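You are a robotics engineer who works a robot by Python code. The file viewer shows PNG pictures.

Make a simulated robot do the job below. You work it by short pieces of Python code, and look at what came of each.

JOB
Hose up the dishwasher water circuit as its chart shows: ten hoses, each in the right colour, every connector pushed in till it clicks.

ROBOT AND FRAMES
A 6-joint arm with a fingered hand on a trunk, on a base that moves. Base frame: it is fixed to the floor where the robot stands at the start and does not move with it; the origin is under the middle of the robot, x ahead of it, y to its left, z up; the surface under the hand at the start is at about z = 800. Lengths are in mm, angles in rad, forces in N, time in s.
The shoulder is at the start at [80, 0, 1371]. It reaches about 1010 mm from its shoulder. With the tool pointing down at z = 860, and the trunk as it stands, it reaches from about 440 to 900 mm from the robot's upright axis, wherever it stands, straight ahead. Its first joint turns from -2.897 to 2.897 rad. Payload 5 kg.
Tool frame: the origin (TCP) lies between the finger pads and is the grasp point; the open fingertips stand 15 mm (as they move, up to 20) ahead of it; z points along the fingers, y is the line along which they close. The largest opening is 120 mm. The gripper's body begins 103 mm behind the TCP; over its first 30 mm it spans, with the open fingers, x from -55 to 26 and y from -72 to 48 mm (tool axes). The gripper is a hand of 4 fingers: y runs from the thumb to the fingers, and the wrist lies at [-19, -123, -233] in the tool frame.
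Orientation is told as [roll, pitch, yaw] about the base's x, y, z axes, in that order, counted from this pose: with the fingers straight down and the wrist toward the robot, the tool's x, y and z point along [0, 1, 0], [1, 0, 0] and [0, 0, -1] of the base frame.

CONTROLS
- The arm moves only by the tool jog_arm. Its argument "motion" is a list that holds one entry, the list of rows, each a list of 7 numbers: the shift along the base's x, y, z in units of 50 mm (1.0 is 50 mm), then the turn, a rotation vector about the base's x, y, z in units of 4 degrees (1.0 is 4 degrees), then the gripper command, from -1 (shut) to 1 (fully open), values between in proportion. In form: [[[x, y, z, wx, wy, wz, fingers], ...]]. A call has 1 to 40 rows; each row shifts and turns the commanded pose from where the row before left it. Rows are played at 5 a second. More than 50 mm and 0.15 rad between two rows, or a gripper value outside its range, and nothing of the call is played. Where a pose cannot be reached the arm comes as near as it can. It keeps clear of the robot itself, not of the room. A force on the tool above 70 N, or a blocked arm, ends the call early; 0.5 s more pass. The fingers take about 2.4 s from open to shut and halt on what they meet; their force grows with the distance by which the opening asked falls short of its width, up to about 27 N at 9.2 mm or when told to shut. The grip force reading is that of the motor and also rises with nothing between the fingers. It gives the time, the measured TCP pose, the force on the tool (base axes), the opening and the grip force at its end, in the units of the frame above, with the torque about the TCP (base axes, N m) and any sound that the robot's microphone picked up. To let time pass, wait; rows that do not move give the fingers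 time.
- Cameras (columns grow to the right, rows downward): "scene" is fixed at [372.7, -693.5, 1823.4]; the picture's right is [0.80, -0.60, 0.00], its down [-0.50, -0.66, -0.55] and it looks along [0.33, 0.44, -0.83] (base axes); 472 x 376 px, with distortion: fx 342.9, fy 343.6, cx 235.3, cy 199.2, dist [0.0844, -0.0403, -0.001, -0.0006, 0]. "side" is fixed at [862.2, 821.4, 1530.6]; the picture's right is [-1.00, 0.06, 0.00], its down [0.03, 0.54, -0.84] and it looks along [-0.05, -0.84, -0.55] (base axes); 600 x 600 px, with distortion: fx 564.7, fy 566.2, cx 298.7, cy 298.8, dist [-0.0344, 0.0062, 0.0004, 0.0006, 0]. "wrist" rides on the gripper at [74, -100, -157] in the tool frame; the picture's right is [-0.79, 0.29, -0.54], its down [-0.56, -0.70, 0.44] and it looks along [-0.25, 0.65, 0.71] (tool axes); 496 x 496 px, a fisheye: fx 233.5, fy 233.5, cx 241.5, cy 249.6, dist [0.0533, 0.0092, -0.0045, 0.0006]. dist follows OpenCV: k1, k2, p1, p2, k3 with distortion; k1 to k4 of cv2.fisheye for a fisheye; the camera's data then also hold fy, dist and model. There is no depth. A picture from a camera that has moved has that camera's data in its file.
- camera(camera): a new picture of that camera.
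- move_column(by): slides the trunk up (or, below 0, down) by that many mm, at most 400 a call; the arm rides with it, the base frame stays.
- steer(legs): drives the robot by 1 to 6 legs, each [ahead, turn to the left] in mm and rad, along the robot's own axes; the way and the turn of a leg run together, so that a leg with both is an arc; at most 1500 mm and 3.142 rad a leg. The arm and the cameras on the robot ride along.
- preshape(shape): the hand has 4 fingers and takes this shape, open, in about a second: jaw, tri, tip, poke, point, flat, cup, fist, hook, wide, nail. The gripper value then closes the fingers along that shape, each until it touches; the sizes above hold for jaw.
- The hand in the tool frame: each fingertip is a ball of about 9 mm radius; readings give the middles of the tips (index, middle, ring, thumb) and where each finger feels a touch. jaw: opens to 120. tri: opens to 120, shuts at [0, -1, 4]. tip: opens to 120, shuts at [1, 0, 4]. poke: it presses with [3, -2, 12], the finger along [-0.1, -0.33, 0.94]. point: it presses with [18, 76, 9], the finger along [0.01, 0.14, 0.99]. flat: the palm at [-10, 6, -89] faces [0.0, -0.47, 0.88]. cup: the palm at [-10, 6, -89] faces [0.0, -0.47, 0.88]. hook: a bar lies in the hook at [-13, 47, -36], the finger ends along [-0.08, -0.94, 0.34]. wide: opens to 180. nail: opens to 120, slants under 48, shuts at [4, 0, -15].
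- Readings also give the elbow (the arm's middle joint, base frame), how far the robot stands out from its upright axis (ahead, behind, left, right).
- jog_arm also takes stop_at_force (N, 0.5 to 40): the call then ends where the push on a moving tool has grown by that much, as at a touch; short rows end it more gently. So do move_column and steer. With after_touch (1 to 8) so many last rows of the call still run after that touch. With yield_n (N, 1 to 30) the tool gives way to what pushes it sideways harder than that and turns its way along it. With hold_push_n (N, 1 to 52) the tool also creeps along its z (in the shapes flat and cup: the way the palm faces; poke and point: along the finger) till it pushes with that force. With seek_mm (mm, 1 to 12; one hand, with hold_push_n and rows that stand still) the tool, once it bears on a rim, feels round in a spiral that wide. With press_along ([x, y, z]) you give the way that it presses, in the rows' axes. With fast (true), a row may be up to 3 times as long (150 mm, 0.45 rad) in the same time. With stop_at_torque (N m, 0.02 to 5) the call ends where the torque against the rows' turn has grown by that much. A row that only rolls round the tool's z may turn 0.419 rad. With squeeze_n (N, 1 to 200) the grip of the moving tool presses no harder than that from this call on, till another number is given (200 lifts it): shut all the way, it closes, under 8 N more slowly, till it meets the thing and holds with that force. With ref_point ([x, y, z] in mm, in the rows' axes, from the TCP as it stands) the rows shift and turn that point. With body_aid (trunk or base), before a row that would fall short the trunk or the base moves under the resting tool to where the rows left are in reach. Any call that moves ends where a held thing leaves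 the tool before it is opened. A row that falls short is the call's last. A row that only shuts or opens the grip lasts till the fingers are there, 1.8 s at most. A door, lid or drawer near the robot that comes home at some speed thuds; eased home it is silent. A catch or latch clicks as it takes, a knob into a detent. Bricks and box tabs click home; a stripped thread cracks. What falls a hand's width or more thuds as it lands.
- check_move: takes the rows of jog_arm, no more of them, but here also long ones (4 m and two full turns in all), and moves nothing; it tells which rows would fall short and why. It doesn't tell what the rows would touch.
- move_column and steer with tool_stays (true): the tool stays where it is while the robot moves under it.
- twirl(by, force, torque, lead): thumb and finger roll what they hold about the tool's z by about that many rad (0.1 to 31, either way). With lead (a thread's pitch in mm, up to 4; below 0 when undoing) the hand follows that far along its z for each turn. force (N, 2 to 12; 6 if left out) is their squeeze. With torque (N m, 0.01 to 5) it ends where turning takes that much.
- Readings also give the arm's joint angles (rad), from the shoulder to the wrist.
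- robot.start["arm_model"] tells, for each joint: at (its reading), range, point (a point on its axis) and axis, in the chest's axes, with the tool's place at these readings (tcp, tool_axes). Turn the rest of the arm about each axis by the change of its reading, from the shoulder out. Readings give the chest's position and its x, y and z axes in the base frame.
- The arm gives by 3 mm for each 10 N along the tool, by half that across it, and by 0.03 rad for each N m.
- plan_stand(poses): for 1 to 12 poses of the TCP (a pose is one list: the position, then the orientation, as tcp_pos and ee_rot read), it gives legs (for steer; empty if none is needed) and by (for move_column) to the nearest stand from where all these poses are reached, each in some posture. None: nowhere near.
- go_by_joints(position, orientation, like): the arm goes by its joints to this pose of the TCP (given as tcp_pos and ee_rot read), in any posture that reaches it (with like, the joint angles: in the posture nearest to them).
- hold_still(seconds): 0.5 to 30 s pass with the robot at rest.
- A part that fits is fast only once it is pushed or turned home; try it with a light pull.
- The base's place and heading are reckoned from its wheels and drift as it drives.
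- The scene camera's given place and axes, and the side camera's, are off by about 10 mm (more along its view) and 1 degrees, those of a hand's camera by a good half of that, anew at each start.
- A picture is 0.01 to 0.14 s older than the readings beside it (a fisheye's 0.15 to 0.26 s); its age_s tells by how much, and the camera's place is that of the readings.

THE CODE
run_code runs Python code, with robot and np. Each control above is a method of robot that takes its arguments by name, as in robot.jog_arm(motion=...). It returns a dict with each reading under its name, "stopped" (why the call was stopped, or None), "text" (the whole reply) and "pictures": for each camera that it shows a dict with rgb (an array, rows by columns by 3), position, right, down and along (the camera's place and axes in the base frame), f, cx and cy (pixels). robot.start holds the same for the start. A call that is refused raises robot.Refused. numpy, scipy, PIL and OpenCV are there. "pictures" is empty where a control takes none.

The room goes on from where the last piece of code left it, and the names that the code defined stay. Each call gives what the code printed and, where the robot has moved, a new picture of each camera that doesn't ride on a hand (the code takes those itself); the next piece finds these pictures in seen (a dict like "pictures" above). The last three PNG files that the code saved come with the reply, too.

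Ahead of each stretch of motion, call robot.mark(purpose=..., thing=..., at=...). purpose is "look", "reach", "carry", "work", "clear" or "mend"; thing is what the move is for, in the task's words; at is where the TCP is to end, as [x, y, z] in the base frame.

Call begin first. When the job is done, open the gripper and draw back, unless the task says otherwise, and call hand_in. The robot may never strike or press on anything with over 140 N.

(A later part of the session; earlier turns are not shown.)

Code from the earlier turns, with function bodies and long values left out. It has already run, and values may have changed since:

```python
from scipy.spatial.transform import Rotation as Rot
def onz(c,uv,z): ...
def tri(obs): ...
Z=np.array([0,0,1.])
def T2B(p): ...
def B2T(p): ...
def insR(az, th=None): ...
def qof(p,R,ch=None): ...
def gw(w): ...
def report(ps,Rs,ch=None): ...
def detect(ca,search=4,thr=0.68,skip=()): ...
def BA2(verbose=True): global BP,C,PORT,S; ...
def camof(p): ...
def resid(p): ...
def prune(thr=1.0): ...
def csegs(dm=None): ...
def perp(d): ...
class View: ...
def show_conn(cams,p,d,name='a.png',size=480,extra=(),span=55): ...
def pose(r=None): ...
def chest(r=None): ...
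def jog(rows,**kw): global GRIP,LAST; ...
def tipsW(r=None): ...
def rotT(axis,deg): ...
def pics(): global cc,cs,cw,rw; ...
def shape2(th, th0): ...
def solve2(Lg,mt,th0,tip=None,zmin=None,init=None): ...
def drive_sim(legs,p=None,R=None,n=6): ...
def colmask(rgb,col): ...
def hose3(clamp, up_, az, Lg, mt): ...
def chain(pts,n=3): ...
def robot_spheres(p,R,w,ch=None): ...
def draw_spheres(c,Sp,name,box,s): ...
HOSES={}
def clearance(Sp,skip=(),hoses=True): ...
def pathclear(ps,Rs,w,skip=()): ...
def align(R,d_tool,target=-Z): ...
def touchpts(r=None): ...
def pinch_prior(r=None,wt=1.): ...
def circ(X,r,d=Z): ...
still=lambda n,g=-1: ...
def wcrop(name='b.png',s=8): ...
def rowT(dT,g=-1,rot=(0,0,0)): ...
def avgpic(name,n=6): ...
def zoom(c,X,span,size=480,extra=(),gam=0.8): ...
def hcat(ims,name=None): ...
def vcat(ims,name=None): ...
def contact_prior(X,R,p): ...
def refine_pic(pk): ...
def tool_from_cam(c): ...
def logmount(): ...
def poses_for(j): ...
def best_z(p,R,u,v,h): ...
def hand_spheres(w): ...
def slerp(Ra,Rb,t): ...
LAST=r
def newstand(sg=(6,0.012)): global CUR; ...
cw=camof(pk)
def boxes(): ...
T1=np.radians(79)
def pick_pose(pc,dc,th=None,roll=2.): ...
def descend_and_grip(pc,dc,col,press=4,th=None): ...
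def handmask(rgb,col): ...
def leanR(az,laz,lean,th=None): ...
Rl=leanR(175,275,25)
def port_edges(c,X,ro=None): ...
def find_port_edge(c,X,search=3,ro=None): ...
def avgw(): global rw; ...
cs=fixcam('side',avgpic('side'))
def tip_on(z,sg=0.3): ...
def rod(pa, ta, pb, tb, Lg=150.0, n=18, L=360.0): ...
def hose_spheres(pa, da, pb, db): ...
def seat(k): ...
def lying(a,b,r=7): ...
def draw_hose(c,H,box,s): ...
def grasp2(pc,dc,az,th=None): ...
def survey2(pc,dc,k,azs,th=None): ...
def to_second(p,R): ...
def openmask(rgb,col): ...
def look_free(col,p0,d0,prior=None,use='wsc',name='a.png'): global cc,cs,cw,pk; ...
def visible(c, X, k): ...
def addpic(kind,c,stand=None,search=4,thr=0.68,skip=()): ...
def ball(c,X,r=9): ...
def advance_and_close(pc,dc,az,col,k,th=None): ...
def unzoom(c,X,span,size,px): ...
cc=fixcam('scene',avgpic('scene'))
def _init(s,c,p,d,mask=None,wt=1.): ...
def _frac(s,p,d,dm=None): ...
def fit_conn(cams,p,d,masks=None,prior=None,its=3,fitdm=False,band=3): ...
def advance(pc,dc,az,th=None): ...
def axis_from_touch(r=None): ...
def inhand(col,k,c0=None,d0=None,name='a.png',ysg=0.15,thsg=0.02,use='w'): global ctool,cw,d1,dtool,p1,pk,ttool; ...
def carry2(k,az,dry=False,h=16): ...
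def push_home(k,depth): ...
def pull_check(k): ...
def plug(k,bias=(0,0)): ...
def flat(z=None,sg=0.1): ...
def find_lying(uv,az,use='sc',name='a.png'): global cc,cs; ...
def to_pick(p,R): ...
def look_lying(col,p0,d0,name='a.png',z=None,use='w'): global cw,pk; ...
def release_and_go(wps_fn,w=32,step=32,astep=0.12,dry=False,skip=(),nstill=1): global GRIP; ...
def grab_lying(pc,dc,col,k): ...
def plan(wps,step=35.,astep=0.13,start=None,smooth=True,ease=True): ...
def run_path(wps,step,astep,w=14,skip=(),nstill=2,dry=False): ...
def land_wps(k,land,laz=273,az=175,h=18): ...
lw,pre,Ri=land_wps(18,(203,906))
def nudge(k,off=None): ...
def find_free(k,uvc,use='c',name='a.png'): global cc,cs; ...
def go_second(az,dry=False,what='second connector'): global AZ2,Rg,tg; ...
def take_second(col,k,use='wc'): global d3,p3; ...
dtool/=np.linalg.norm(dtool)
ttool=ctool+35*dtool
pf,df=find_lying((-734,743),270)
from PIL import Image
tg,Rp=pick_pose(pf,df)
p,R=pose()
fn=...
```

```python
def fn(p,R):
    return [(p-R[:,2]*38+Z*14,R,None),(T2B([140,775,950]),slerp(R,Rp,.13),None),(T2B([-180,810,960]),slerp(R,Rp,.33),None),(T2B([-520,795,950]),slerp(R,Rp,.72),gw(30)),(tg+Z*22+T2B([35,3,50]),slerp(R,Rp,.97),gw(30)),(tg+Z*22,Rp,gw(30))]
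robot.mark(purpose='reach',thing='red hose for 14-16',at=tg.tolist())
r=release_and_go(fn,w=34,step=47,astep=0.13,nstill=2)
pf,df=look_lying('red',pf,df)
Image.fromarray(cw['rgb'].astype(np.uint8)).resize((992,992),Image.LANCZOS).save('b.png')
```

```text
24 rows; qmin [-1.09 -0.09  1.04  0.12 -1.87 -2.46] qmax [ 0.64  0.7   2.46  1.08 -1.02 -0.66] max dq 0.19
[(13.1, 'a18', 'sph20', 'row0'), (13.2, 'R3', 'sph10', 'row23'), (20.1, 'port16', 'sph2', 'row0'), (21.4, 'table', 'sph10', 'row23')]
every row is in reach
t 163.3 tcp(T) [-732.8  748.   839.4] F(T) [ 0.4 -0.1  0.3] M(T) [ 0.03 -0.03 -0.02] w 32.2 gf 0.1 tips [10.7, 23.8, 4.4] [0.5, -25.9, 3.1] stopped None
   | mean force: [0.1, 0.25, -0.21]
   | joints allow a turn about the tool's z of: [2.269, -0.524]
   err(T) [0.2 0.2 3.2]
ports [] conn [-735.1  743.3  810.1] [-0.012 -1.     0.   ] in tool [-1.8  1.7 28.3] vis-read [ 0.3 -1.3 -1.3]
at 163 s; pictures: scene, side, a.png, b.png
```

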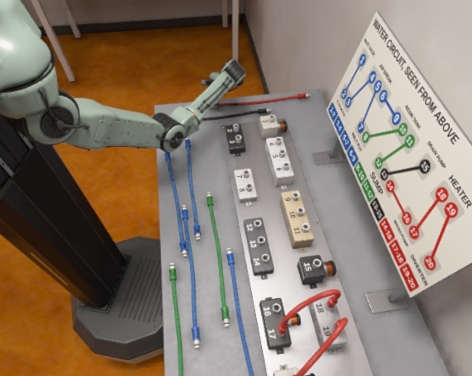

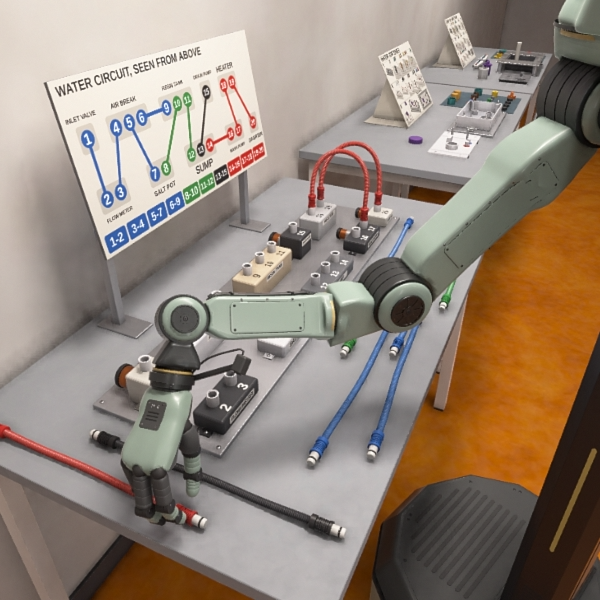

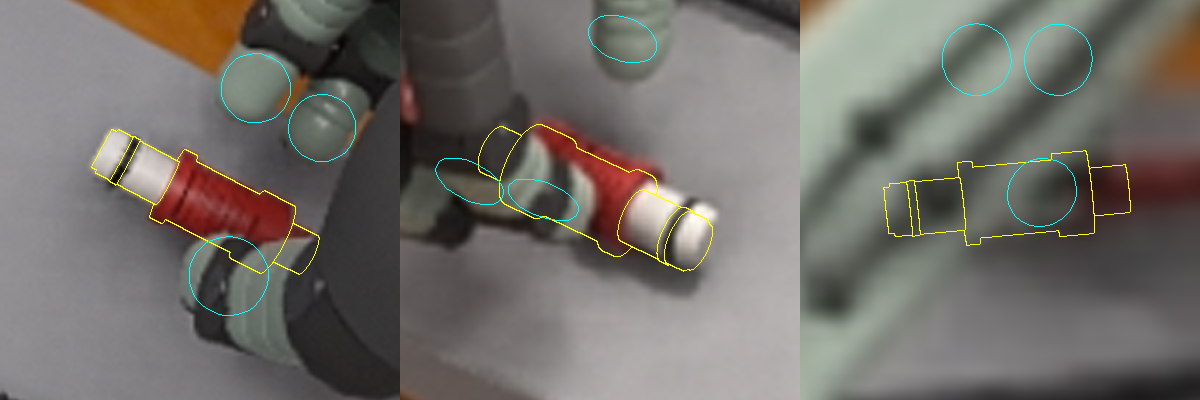

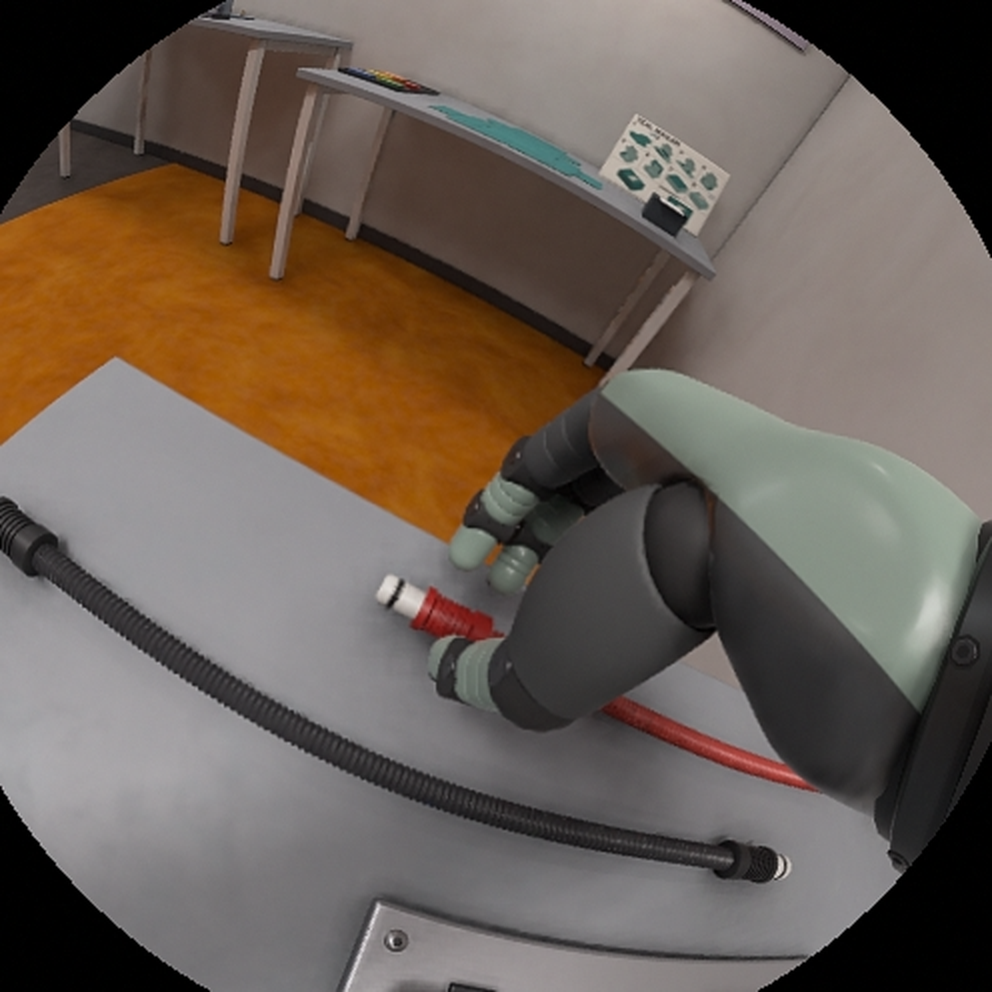

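```python
pw,Rw=grab_lying(pf,df,'red',16)
```

```text
delta [ -3.2     1.52  -24.015]
t 165.2 tcp(T) [-736.9  748.8  817.2] F(T) [0.4 0.1 0.2] M(T) [0.03 0.03 0.01] w 31.3 gf 0.0 tips [10.7, 23.8, 4.4] [0.5, -25.9, 3.1] stopped stopped in row 7: the force on the tool changed by as much as was asked; the commanded pose now lies on the row's line, as far along as the tool got
   | touch: [-, [-16.7, 22.2, 15.2], -, -]
   | joints allow a turn about the tool's z of: [2.094, -0.349]
   | stopped in row 7: the force on the tool changed by as much as was asked; the commanded pose now lies on the row's line, as far along as the tool got
went down [ -4.129   0.776 -22.2  ] middle tip z 811.0879892074756 index 815.6590848138052 thumb 813.5069709977986
t 167.1 tcp(T) [-737.3  751.1  818.1] F(T) [0.9 0.  1.6] M(T) [-0.02  0.07  0.  ] w 15.0 gf 27.2 tips [10.4, 14.8, 4.1] [0.0, -17.1, 2.7] stopped None
   | mean force: [-0.03, 0.56, 2.49]
   | touch: [[10.4, 9.0, 6.0], [-10.4, 10.9, 5.4], -, [-1.2, -9.7, 3.5]]
   | joints allow a turn about the tool's z of: [2.094, -0.349]
[[10.4, 14.8, 4.1], [-10.6, 16.8, 4.7], [-33.1, -7.6, -71.5], [0.0, -17.1, 2.7]]
ports seen [] touch axis [-0.8 -0.1  6.1] in tool [ 4.8 -0.5  8. ] [ 0.982 -0.007  0.188] theta 79.2 tip-port [-903.8 -105.7  -55.5] d [-0.005 -1.     0.005] vis-read [-0.2 -2.  -1.1]
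at 167 s; pictures: scene, side, a.png
```

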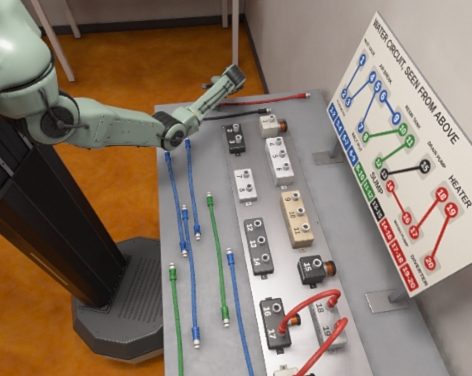

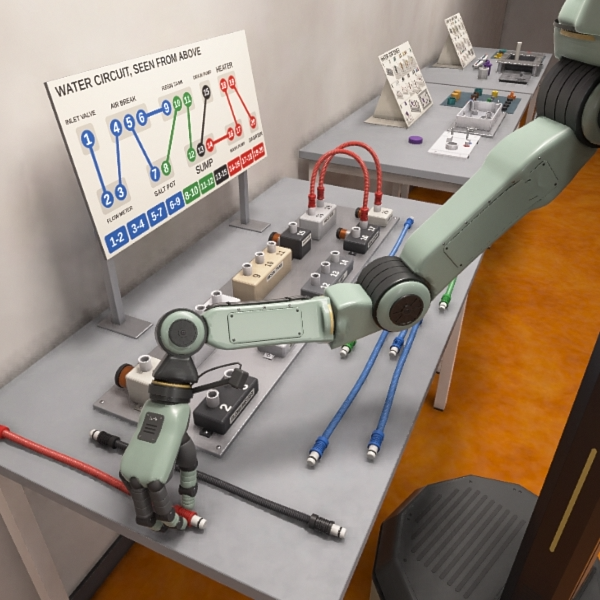

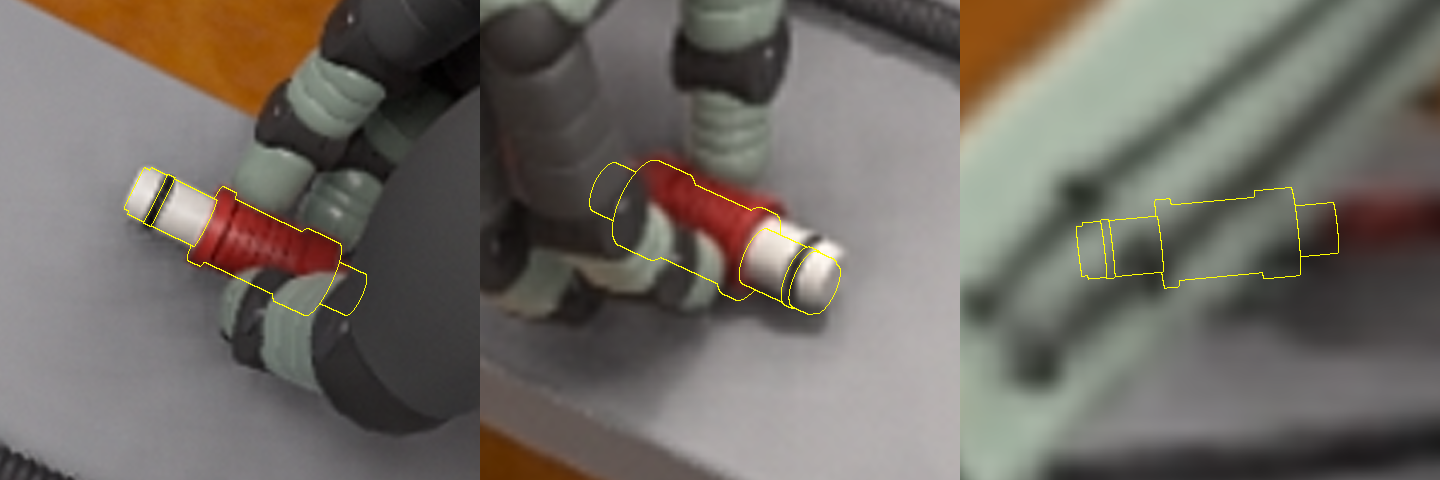

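```python
HOSES.pop('R3',None)
p,R=pose()
print(np.degrees(Rot.from_matrix(leanR(270,90,90)@R.T).magnitude()))
def mk(v3=800,v4=850,v5=860):
    R2=leanR(255,75,55)
    return [(p+Z*45,slerp(R,R2,.2),-1,25),(T2B([-718,780,985]),R2,-1,36),(T2B([-655,v3,1140]),leanR(228,40,35),-1,38),(T2B([-470,v4,1170]),leanR(205,345,30),-1,42),(T2B([-200,v5,1125]),leanR(188,313,28),-1,42),(T2B([28,788,1085]),leanR(175,305,27),-1,34)]
wps=mk(); run_path(wps,30,0.13,dry=True)
rows,ps,Rs=plan(wps,30,0.13)
for x,y in zip(ps,Rs):
    q=qof(x,y); d=B2T(-y@dtool); print(B2T(x).round(),None if q is None else q.round(2),round(np.degrees(np.arctan2(d[1],d[0]))%360),round(np.degrees(np.arccos(d[2]))))
```

```text
2.0983834230961596
30 rows; qmin [-1.44  0.07  1.07 -1.26 -1.72 -0.74] qmax [-0.38  0.77  2.4   0.57 -1.34 -0.34] max dq 0.15
[(16.3, 'table', 'sph10', 'row0'), (39.4, 'K', 'sph23', 'row0'), (86.0, 'B2', 'sph63', 'row23'), (86.0, 'board', 'sph25', 'row0')]
every row is in reach 32
[-737.  751.  831.] [-1.1   0.68  1.07  0.57 -1.36 -0.74] 89 88
[-737.  751.  856.] [-1.13  0.65  1.21  0.49 -1.4  -0.67] 87 84
[-736.  753.  884.] [-1.16  0.62  1.35  0.37 -1.44 -0.61] 85 78
[-733.  760.  913.] [-1.2   0.61  1.47  0.24 -1.47 -0.57] 82 71
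[-727.  769.  943.] [-1.23  0.61  1.56  0.1  -1.5  -0.55] 79 65
[-720.  778.  974.] [-1.27  0.61  1.64 -0.03 -1.52 -0.54] 77 58
[-713.  783. 1007.] [-1.31  0.63  1.69 -0.18 -1.56 -0.51] 72 52
[-703.  787. 1045.] [-1.35  0.67  1.72 -0.33 -1.62 -0.47] 65 48
[-691.  790. 1084.] [-1.38  0.71  1.74 -0.49 -1.68 -0.46] 58 44
[-676.  794. 1117.] [-1.41  0.75  1.75 -0.64 -1.71 -0.45] 51 40
[-658.  799. 1138.] [-1.44  0.77  1.75 -0.78 -1.72 -0.43] 42 36
[-633.  807. 1149.] [-1.44  0.75  1.76 -0.9  -1.71 -0.41] 32 33
[-595.  820. 1158.] [-1.41  0.73  1.8  -1.   -1.7  -0.4 ] 21 31
[-550.  834. 1165.] [-1.37  0.69  1.84 -1.09 -1.68 -0.39] 9 30
[-504.  845. 1169.] [-1.33  0.65  1.89 -1.17 -1.65 -0.37] 356 30
[-461.  851. 1170.] [-1.29  0.61  1.93 -1.24 -1.63 -0.34] 345 30
[-419.  853. 1167.] [-1.24  0.56  2.   -1.25 -1.63 -0.37] 340 29
[-376.  855. 1161.] [-1.19  0.51  2.05 -1.26 -1.61 -0.38] 335 29
[-333.  857. 1153.] [-1.13  0.45  2.1  -1.26 -1.59 -0.39] 331 28
[-291.  859. 1144.] [-1.06  0.4   2.14 -1.26 -1.56 -0.38] 326 28
[-250.  860. 1135.] [-0.99  0.35  2.17 -1.26 -1.52 -0.37] 321 28
[-211.  860. 1127.] [-0.92  0.31  2.19 -1.25 -1.49 -0.35] 315 28
[-175.  859. 1121.] [-0.85  0.28  2.21 -1.23 -1.46 -0.35] 313 28
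[-140.  855. 1115.] [-0.77  0.25  2.24 -1.19 -1.45 -0.36] 312 28
[-107.  847. 1109.] [-0.7   0.21  2.27 -1.15 -1.43 -0.37] 311 27
[ -74.  837. 1103.] [-0.63  0.18  2.31 -1.12 -1.41 -0.38] 310 27
[ -43.  825. 1098.] [-0.56  0.15  2.34 -1.08 -1.39 -0.4 ] 309 27
[ -13.  811. 1092.] [-0.49  0.12  2.36 -1.04 -1.37 -0.41] 308 27
[  16.  795. 1087.] [-0.41  0.09  2.39 -1.   -1.35 -0.42] 306 27
[  28.  788. 1085.] [-0.38  0.07  2.4  -0.98 -1.34 -0.43] 306 27
at 167 s; pictures: scene, side
```

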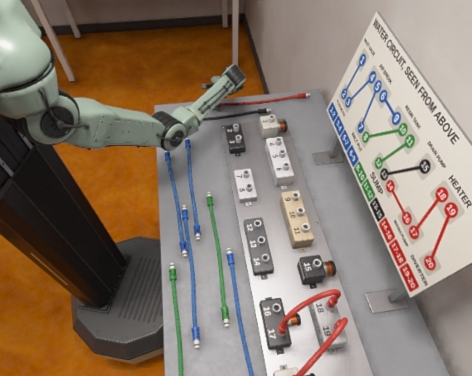

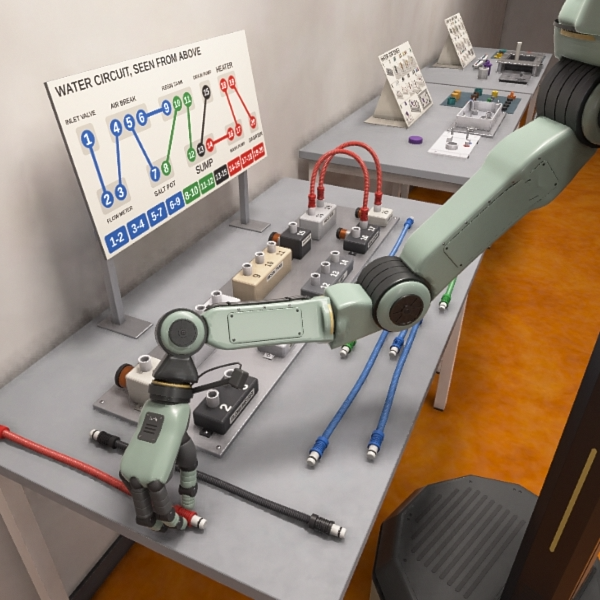

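```python
p,R=pose(); R2=leanR(262,86,55)
wps=[(p+Z*45,slerp(R,R2,.2),-1,25),(T2B([-728,785,990]),R2,-1,38),(T2B([-690,795,1165]),leanR(245,68,32),-1,40),(T2B([-520,825,1190]),leanR(212,355,30),-1,42),(T2B([-215,855,1135]),leanR(188,314,28),-1,44),(T2B([28,788,1090]),leanR(175,305,27),-1,34)]
robot.mark(purpose='carry',thing='red hose connector to port 14',at=seat(14).tolist())
r=run_path(wps,30,0.13,nstill=3)
pics(); wcrop()
Image.fromarray(cs['rgb'].astype(np.uint8)).resize((1200,1200),Image.LANCZOS).save('b.png')
Image.fromarray(cc['rgb'].astype(np.uint8)).resize((1416,1128),Image.LANCZOS).save('c.png')
```

```text
32 rows; qmin [-1.44  0.08  1.06 -1.27 -1.73 -0.75] qmax [-0.38  0.82  2.41  0.58 -1.35 -0.37] max dq 0.13
[(15.7, 'table', 'sph10', 'row0'), (39.1, 'K', 'sph23', 'row0'), (85.4, 'B2', 'sph63', 'row25'), (85.8, 'board', 'sph26', 'row0')]
every row is in reach 35
t 174.4 tcp(T) [  28.4  786.3 1090.7] F(T) [ 0.3 -0.1 -0.6] M(T) [0.04 0.07 0.02] w 14.7 gf 27.2 tips [10.0, 14.0, 4.3] [0.0, -17.1, 2.7] stopped None
   | mean force: [-0.24, -0.02, -0.36]
   | touch: [[10.0, 8.6, 5.9], [-11.0, 11.4, 3.7], -, [-2.4, -10.0, 4.6]]
   | joints allow a turn about the tool's z of: [1.92, -0.873]
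   err(T) [ 0.4 -1.7  0.7]
at 175 s; pictures: scene, side, b.png, c.png
```

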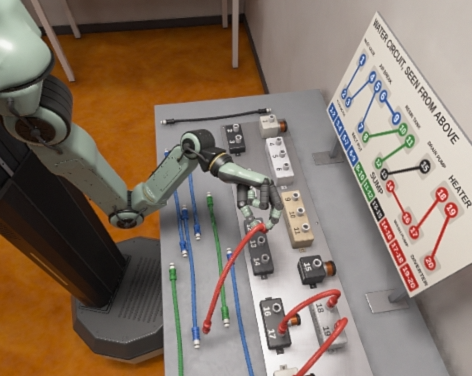

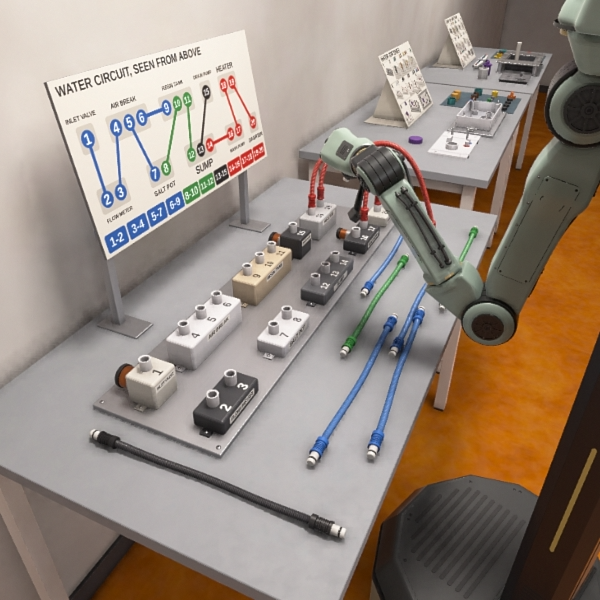

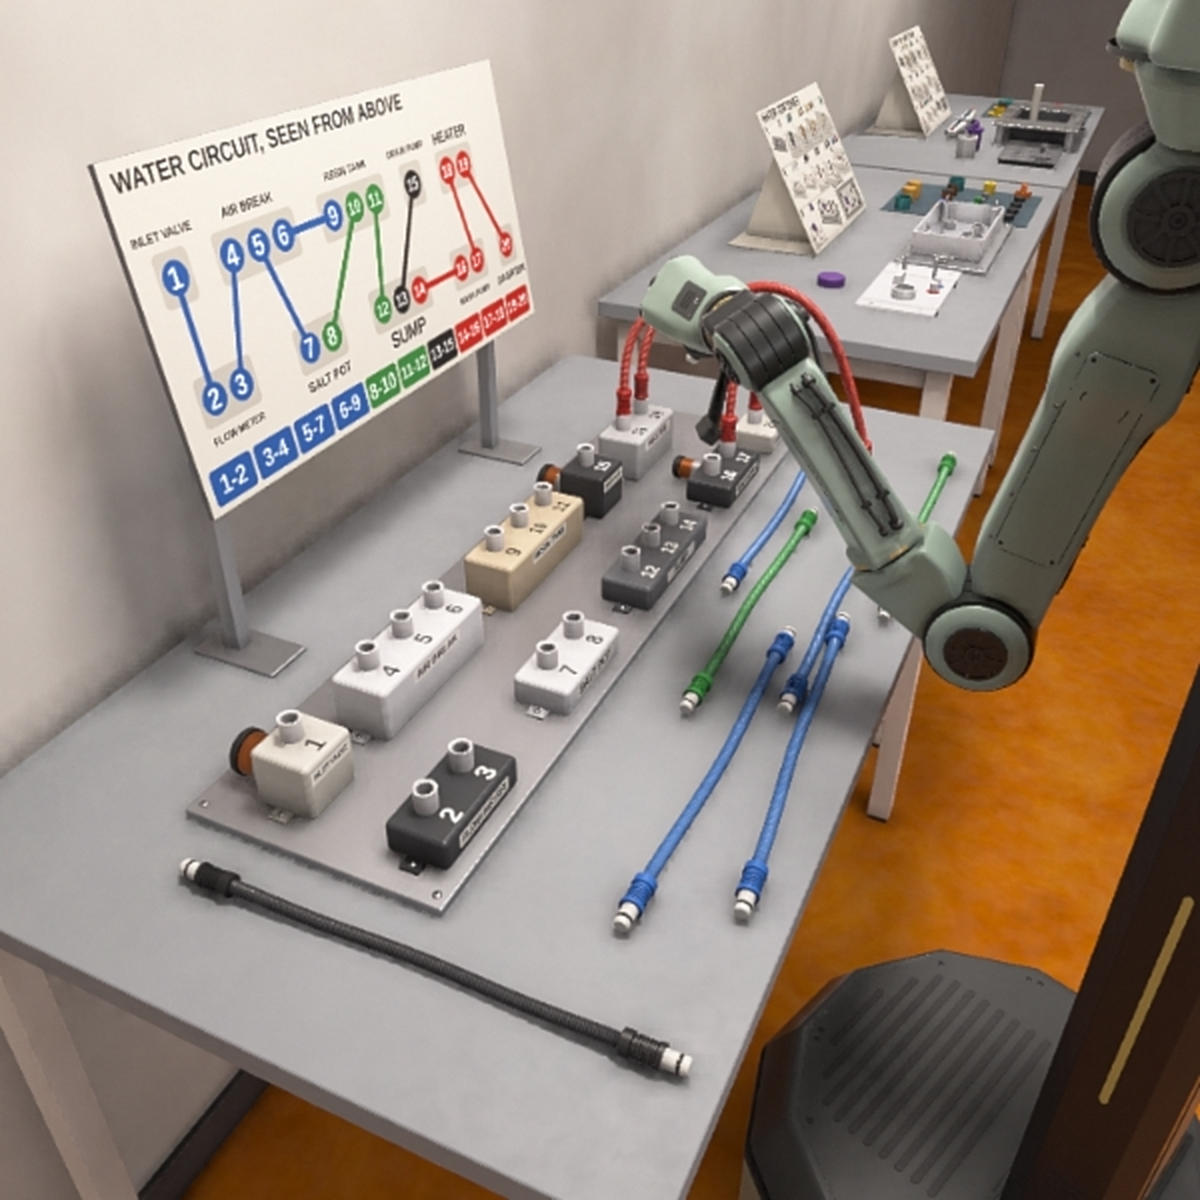

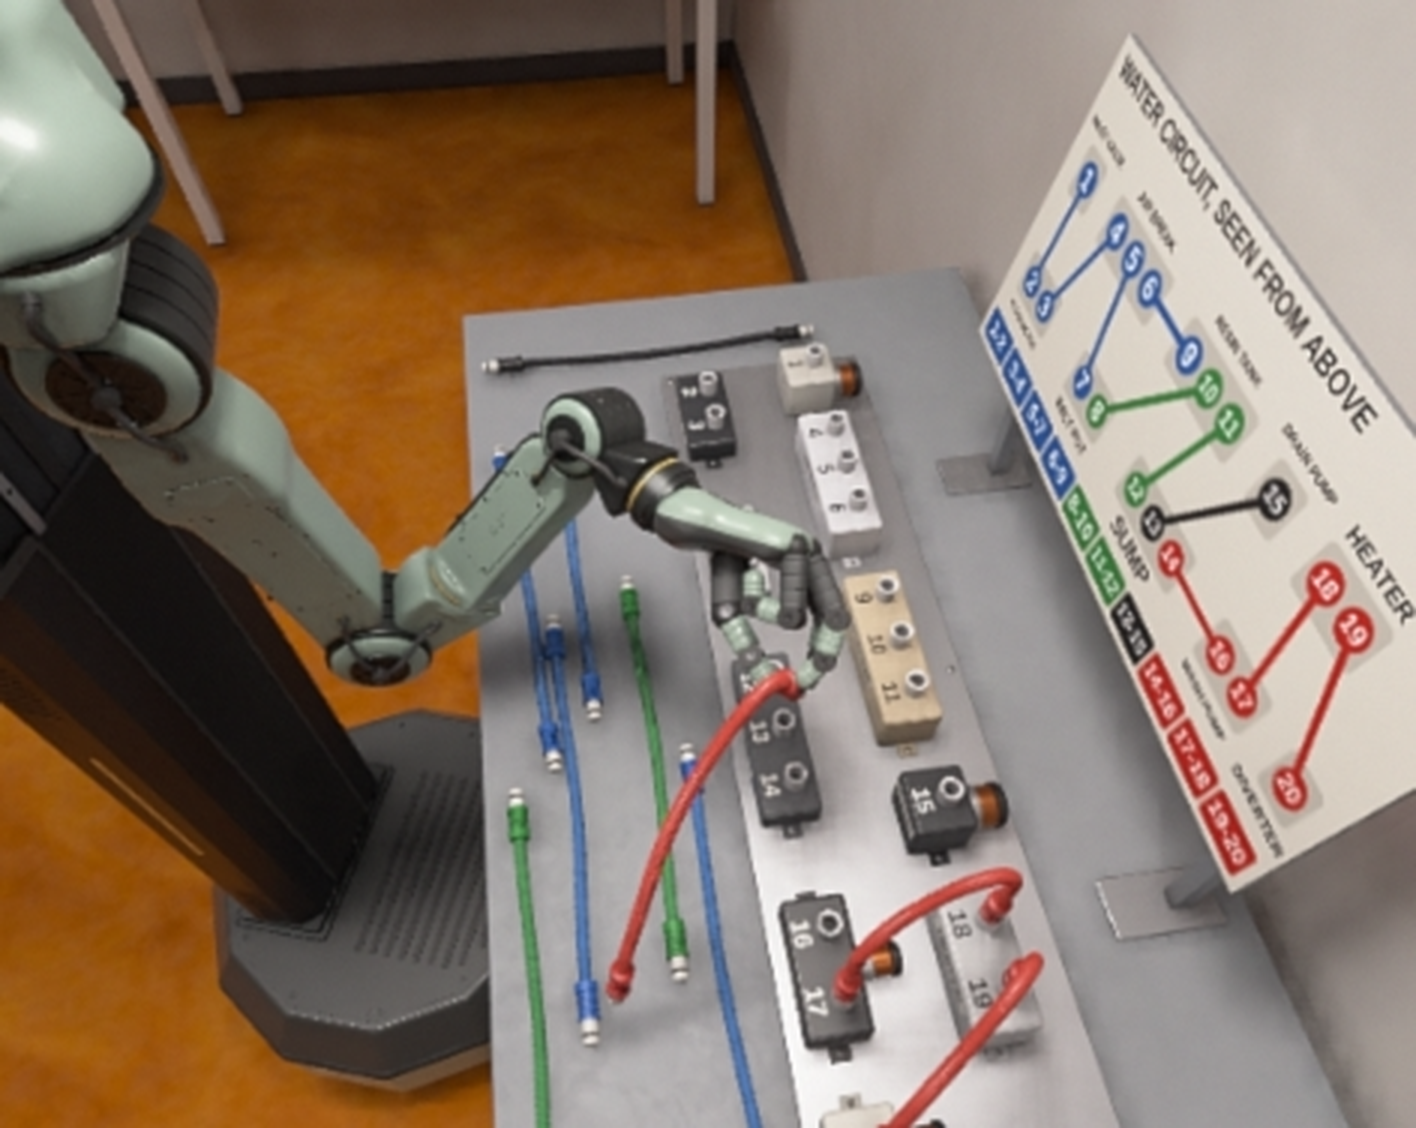

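```python
for z in (820,840,860): print(B2T(onz(cc,(205.3,332.7),z)[0]).round())
print(B2T(tri([cs,cc],[(868/2-.25,443/2-.25),(622/3-.33,977/3-.33)])[0]) if True else 0)
Ri=align(insR(178,T1),dtool); pre=PORT[14]+Z*18-Ri@ttool; Rl=leanR(175,305,25)
wps=[(T2B([26,800,1020]),Rl,-1,19),(pre+T2B([4,-4,20]),slerp(Rl,Ri,0.75),-1,19),(pre,Ri,-1,14)]
run_path(wps,30,0.13,dry=True)
print(clearance(robot_spheres(pre-Z*38,Ri,14),skip=('port14',))[:4],qof(pre-Z*38,Ri))
```

```text
[191. 613. 820.]
[196. 614. 840.]
[201. 614. 860.]
Traceback (most recent call last):
  File "code97", line 2, in <module>
    print(B2T(tri([cs,cc],[(868/2-.25,443/2-.25),(622/3-.33,977/3-.33)])[0]) if True else 0)
              ~~~^^^^^^^^^^^^^^^^^^^^^^^^^^^^^^^^^^^^^^^^^^^^^^^^^^^^^^^
TypeError: tri() takes 1 positional argument but 2 were given
at 175 s; pictures: none, as the robot has not moved
```

```python
Ri=align(insR(178,T1),dtool); pre=PORT[14]+Z*18-Ri@ttool; Rl=leanR(175,305,25)
wps=[(T2B([20,800,1020]),Rl,-1,19),(pre+T2B([2,-4,20]),slerp(Rl,Ri,0.75),-1,19),(pre,Ri,-1,14)]
run_path(wps,30,0.13,dry=True)
print(clearance(robot_spheres(pre-Z*38,Ri,14),skip=('port14',))[:4],qof(pre-Z*38,Ri))
```

```text
11 rows; qmin [-0.47 -0.05  1.94 -1.25 -1.33 -0.42] qmax [-0.38  0.06  2.39 -0.99 -1.16 -0.25] max dq 0.06
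[(40.1, 'port14', 'sph0', 'row10'), (49.8, 'port13', 'sph4', 'row10'), (51.1, 'port12', 'sph46', 'row10'), (55.9, 'blk12', 'sph52', 'row10')]
every row is in reach 13
[(13.1, 'port12', 46), (20.7, 'port13', 5), (22.8, 'table', 52), (23.6, 'blk12', 0)] [-0.469 -0.064  1.843 -1.302 -1.123 -0.186]
at 175 s; pictures: scene, side
```

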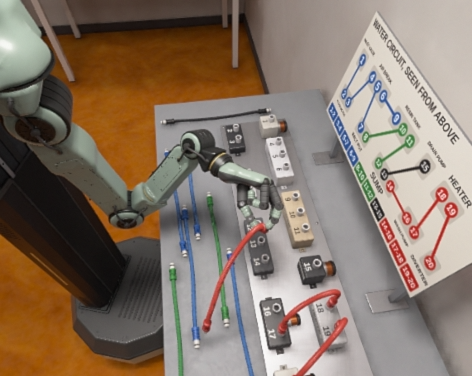

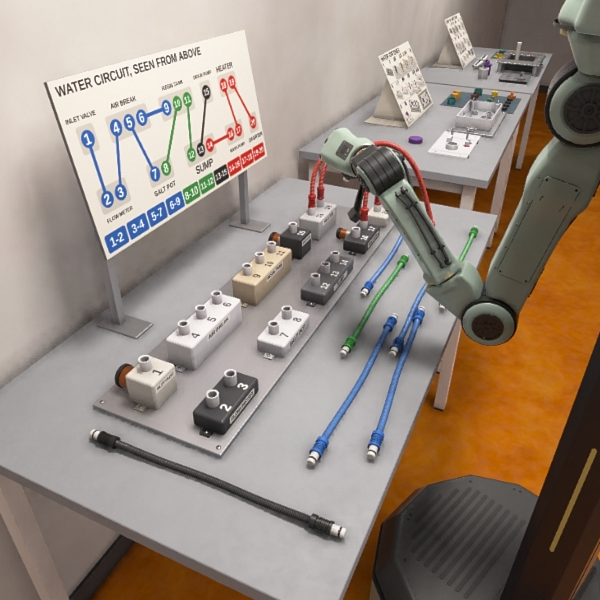

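```python
best=[]
for az in (172,178,184,190,196):
    Ri=align(insR(az,T1),dtool); pre=PORT[14]+Z*18-Ri@ttool
    c=clearance(robot_spheres(pre-Z*38,Ri,34),skip=('port14',))[:3]; print(az,c); best.append((c[0][0]-0.15*abs(az-178),az))
az=max(best)[1]; print(az)
Ri=align(insR(az,T1),dtool); pre=PORT[14]+Z*18-Ri@ttool; Rl=leanR(176,305,25)
wps=[(T2B([20,800,1020]),Rl,-1,19),(pre+T2B([2,-4,20]),slerp(Rl,Ri,0.75),-1,19),(pre,Ri,-1,14)]
r=run_path(wps,30,0.13)
pw,Rw=inhand('red',14)
```

```text
172 [(14.9, 'port12', 46), (18.5, 'board', 52), (22.8, 'table', 52)]
178 [(13.1, 'port12', 46), (22.8, 'table', 52), (24.1, 'blk12', 0)]
184 [(13.1, 'port12', 46), (13.9, 'G1', 52), (20.7, 'port13', 7)]
190 [(7.4, 'G1', 52), (11.4, 'port12', 45), (15.6, 'port13', 7)]
196 [(9.0, 'G1', 52), (11.4, 'port12', 45), (11.8, 'port13', 7)]
172
11 rows; qmin [-0.49 -0.02  1.87 -1.31 -1.33 -0.42] qmax [-0.38  0.06  2.39 -0.99 -1.22 -0.24] max dq 0.07
[(40.1, 'port14', 'sph0', 'row10'), (46.3, 'blk7', 'sph52', 'row10'), (47.3, 'blk12', 'sph52', 'row10'), (51.9, 'port12', 'sph46', 'row10')]
every row is in reach 13
t 178.1 tcp(T) [ 11.  816.1 923.9] F(T) [-0.7 -0.  -0.8] M(T) [0.02 0.03 0.01] w 14.7 gf 26.9 tips [10.0, 14.0, 4.3] [0.0, -17.1, 2.7] stopped None
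   | mean force: [0.06, -0.24, -0.26]
   | touch: [[10.1, 7.8, 5.7], [-11.0, 10.0, 4.2], -, [-2.2, -10.3, 5.1]]
   | joints allow a turn about the tool's z of: [1.745, -1.396]
   err(T) [ 1.4  1.7 -1.1]
ports seen [10, 11, 12, 13, 14] touch axis [-1.7 -1.2  7.4] in tool [ 4.6 -1.2  7.3] [ 0.985 -0.025  0.172] theta 80.1 tip-port [ 0.   0.1 16.5] d [-0.018 -0.014 -1.   ] vis-read [ 0.  -0.5 -0.9]
at 178 s; pictures: scene, side, a.png
```

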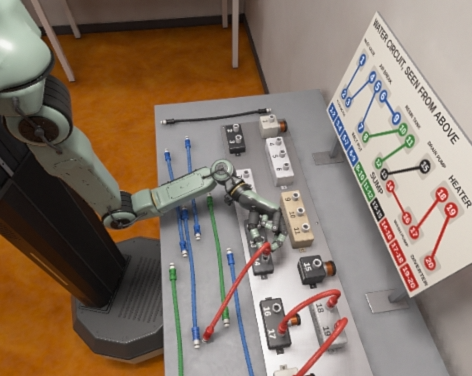

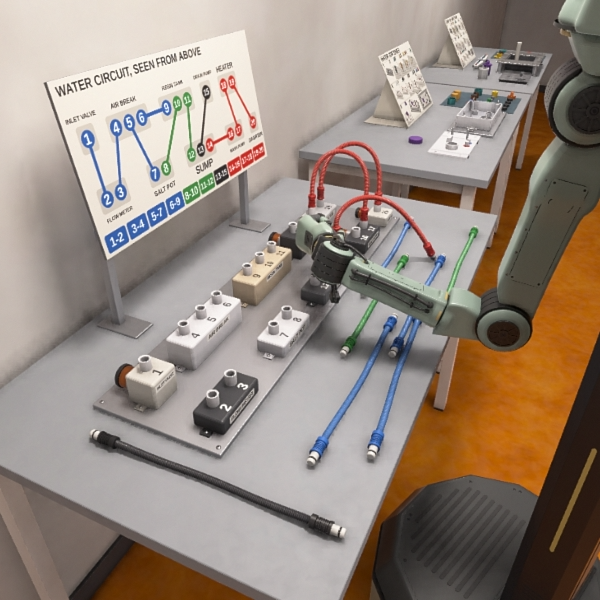

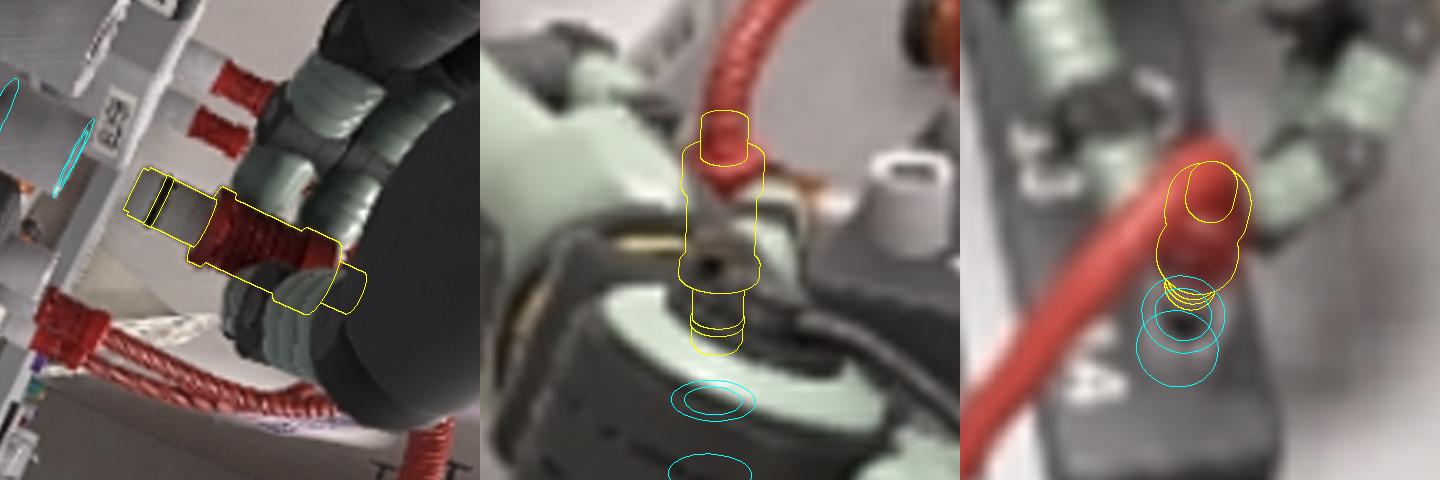

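```python
ok=plug(14)
```

```text
t 180.4 tcp(T) [  9.6 814.9 898.7] F(T) [ 0.7  1.3 -3. ] M(T) [ 0.05  0.05 -0.01] w 14.7 gf 26.9 tips [10.0, 14.0, 4.3] [0.0, -17.1, 2.7] stopped stopped in row 8: the force on the tool changed by as much as was asked; the commanded pose now lies on the row's line, as far along as the tool got
   | touch: [[10.0, 7.7, 5.3], [-10.5, 10.1, 4.6], -, [-2.3, -9.3, 5.3]]
   | joints allow a turn about the tool's z of: [1.571, -1.571]
   | stopped in row 8: the force on the tool changed by as much as was asked; the commanded pose now lies on the row's line, as far along as the tool got
moved [ -1.4  -1.2 -25.2] depth 8.7
t 182.3 tcp(T) [  9.9 815.5 885.2] F(T) [-0.4  3.4 15.8] M(T) [ 0.1  -0.1   0.03] w 14.8 gf 26.7 tips [10.0, 14.0, 4.3] [-0.8, -16.2, 2.4] stopped None
   | touch: [[10.3, 7.3, 5.7], [-10.9, 11.2, 3.5], -, [-2.9, -10.1, 4.3]]
   | joints allow a turn about the tool's z of: [1.571, -1.745]
   | heard: snap
push moved [  0.3   0.6 -13.5]
t 183.4 tcp(T) [ 10.3 813.8 896. ] F(T) [-0.4  1.5 -2. ] M(T) [0.09 0.04 0.06] w 13.2 gf 27.1 tips [11.8, 14.4, 3.4] [1.1, -16.8, 4.0] stopped None
   | mean force: [1.19, 0.19, -4.51]
   | touch: [[12.1, 8.9, 5.7], [-11.8, 8.3, 4.7], -, [-0.9, -11.4, 4.6]]
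   | joints allow a turn about the tool's z of: [1.571, -1.571]
pull rose 10.8
NOT HELD
at 183 s; pictures: scene, side, b.png
```

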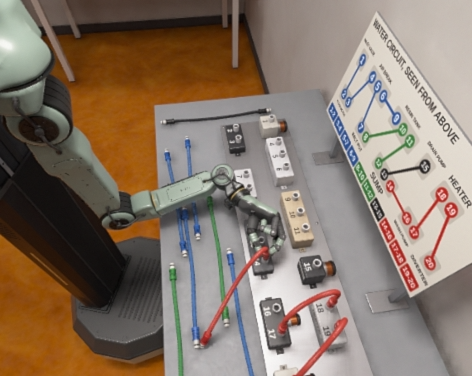

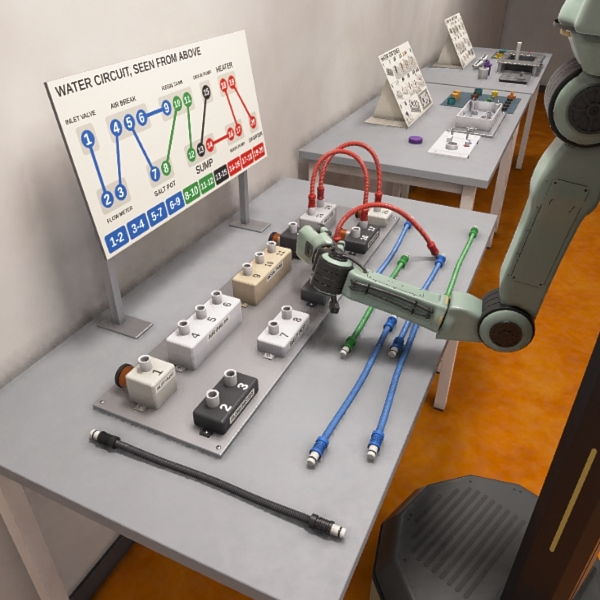

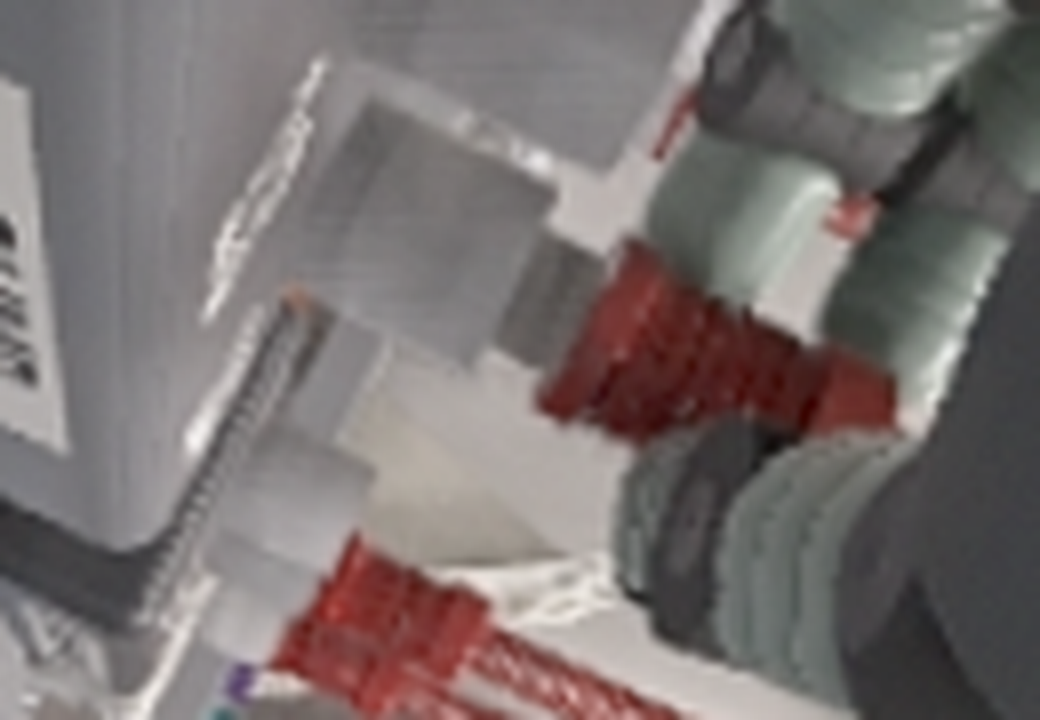

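```python
p,R=pose()
robot.mark(purpose='mend',thing='red hose connector at port 14',at=(p+Z*20).tolist())
r=jog([rowT([0,0,6]),rowT([0,0,8]),rowT([0,0,7])]+still(2))
pw,Rw=inhand('red',14)
```

```text
t 184.7 tcp(T) [ 11.5 814.1 918. ] F(T) [-0.5 -0.5 -0.8] M(T) [0.01 0.03 0.02] w 12.4 gf 27.3 tips [11.8, 12.9, 4.6] [0.2, -17.1, 3.4] stopped None
   | mean force: [-0.11, 0.11, -0.29]
   | touch: [[12.0, 7.8, 5.2], [-12.3, 10.5, 4.4], -, [-1.0, -10.2, 5.9]]
   | joints allow a turn about the tool's z of: [1.571, -1.571]
   | heard: pop
ports seen [10, 11, 12, 13] touch axis [-0.7 -1.   6.4] in tool [ 4.8 -1.5  8. ] [ 0.987 -0.013  0.162] theta 80.7 tip-port [ 0.2 -2.2 10.4] d [-0.029 -0.002 -1.   ] vis-read [-0.4 -0.8 -0.7]
at 185 s; pictures: scene, side, a.png
```

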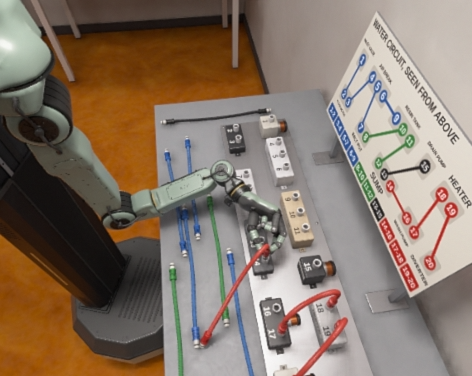

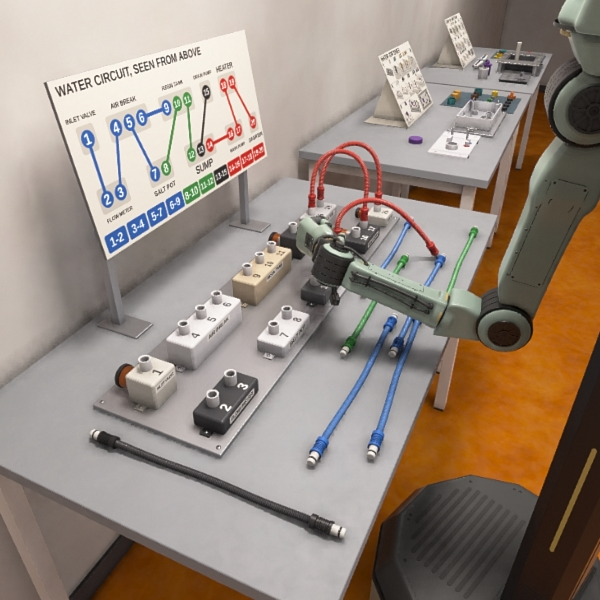

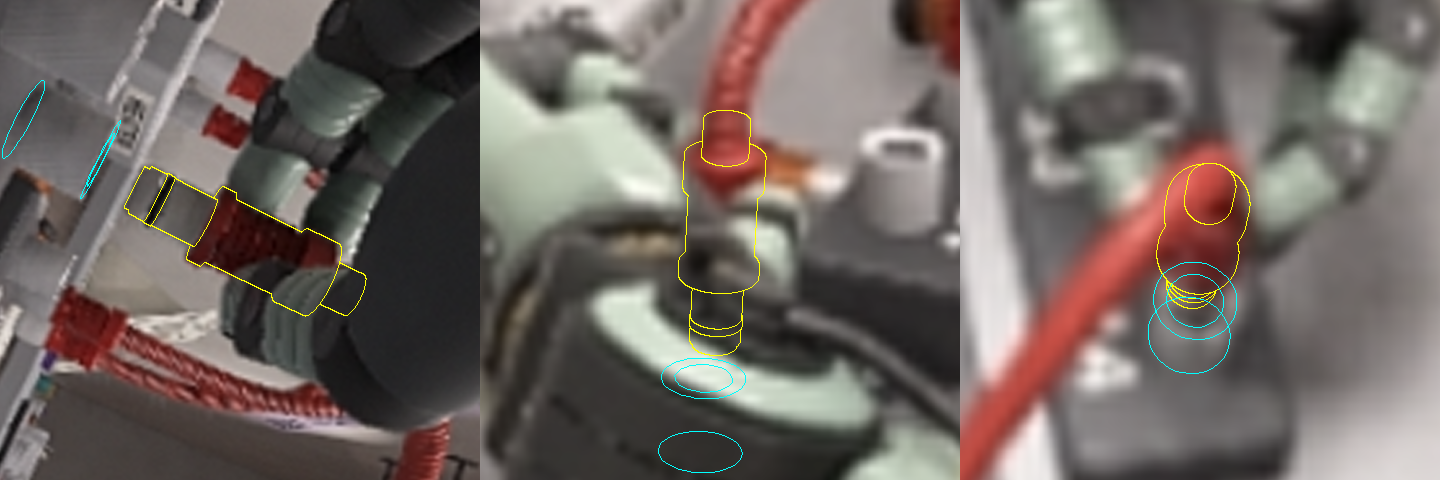

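```python
EXTRA=3.5
def push_home(k,depth):
    pa=pose()[0]; F0=max(LAST['ft_force'][2],0); L=max(20-depth,0)+11.5+EXTRA-0.7*F0; n=int(np.ceil(L/3))
    r=jog([rowT([0,0,-L/n])]*n,stop_at_force=25); print('push moved',B2T(pose()[0]-pa).round(1))
    snapped=lambda r:'snap' in r['text'] or 'click' in r['text']
    if not snapped(r) and r['stopped'] is None and r['ft_force'][2]<22:
        r=jog([rowT([0,0,-3])]*2,stop_at_force=15); print('push moved',B2T(pose()[0]-pa).round(1))
    if not snapped(r):
        print('NO SNAP'); pics(); wcrop(); return False
    return pull_check(k)
ok=plug(14)
```

```text
t 186.7 tcp(T) [  9.3 816.9 899.4] F(T) [-0.1  0.5 -2.2] M(T) [ 0.06  0.02 -0.01] w 12.5 gf 27.1 tips [11.8, 12.9, 4.6] [0.2, -17.1, 3.4] stopped stopped in row 6: the force on the tool changed by as much as was asked; the commanded pose now lies on the row's line, as far along as the tool got
   | touch: [[10.8, 8.2, 6.0], [-10.8, 10.0, 5.7], -, [-2.1, -11.6, 5.1]]
   | joints allow a turn about the tool's z of: [1.571, -1.571]
   | stopped in row 6: the force on the tool changed by as much as was asked; the commanded pose now lies on the row's line, as far along as the tool got
moved [ -2.2   2.8 -18.6] depth 8.2
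t 189.0 tcp(T) [  8.5 817.2 883.9] F(T) [-0.8  0.8 20.1] M(T) [ 0.1  -0.08  0.02] w 13.1 gf 27.1 tips [10.1, 12.9, 3.7] [-3.9, -17.3, 2.7] stopped None
   | touch: [[10.7, 6.8, 5.8], [-11.9, 10.0, 4.4], -, [-4.4, -11.0, 5.0]]
   | joints allow a turn about the tool's z of: [1.571, -1.745]
   | heard: snap
push moved [ -0.7   0.3 -15.5]
t 190.2 tcp(T) [ 10.1 816.6 896.8] F(T) [-0.8 -0.3 -1.2] M(T) [-0.01  0.05  0.01] w 12.9 gf 27.3 tips [10.1, 12.9, 3.7] [-0.9, -16.8, 2.4] stopped None
   | mean force: [-0.46, 0.98, -3.73]
   | touch: [[10.3, 8.0, 5.5], [-10.4, 10.1, 5.6], -, [-2.0, -11.2, 4.7]]
   | joints allow a turn about the tool's z of: [1.571, -1.571]
pull rose 12.9
NOT HELD
at 190 s; pictures: scene, side, b.png
```

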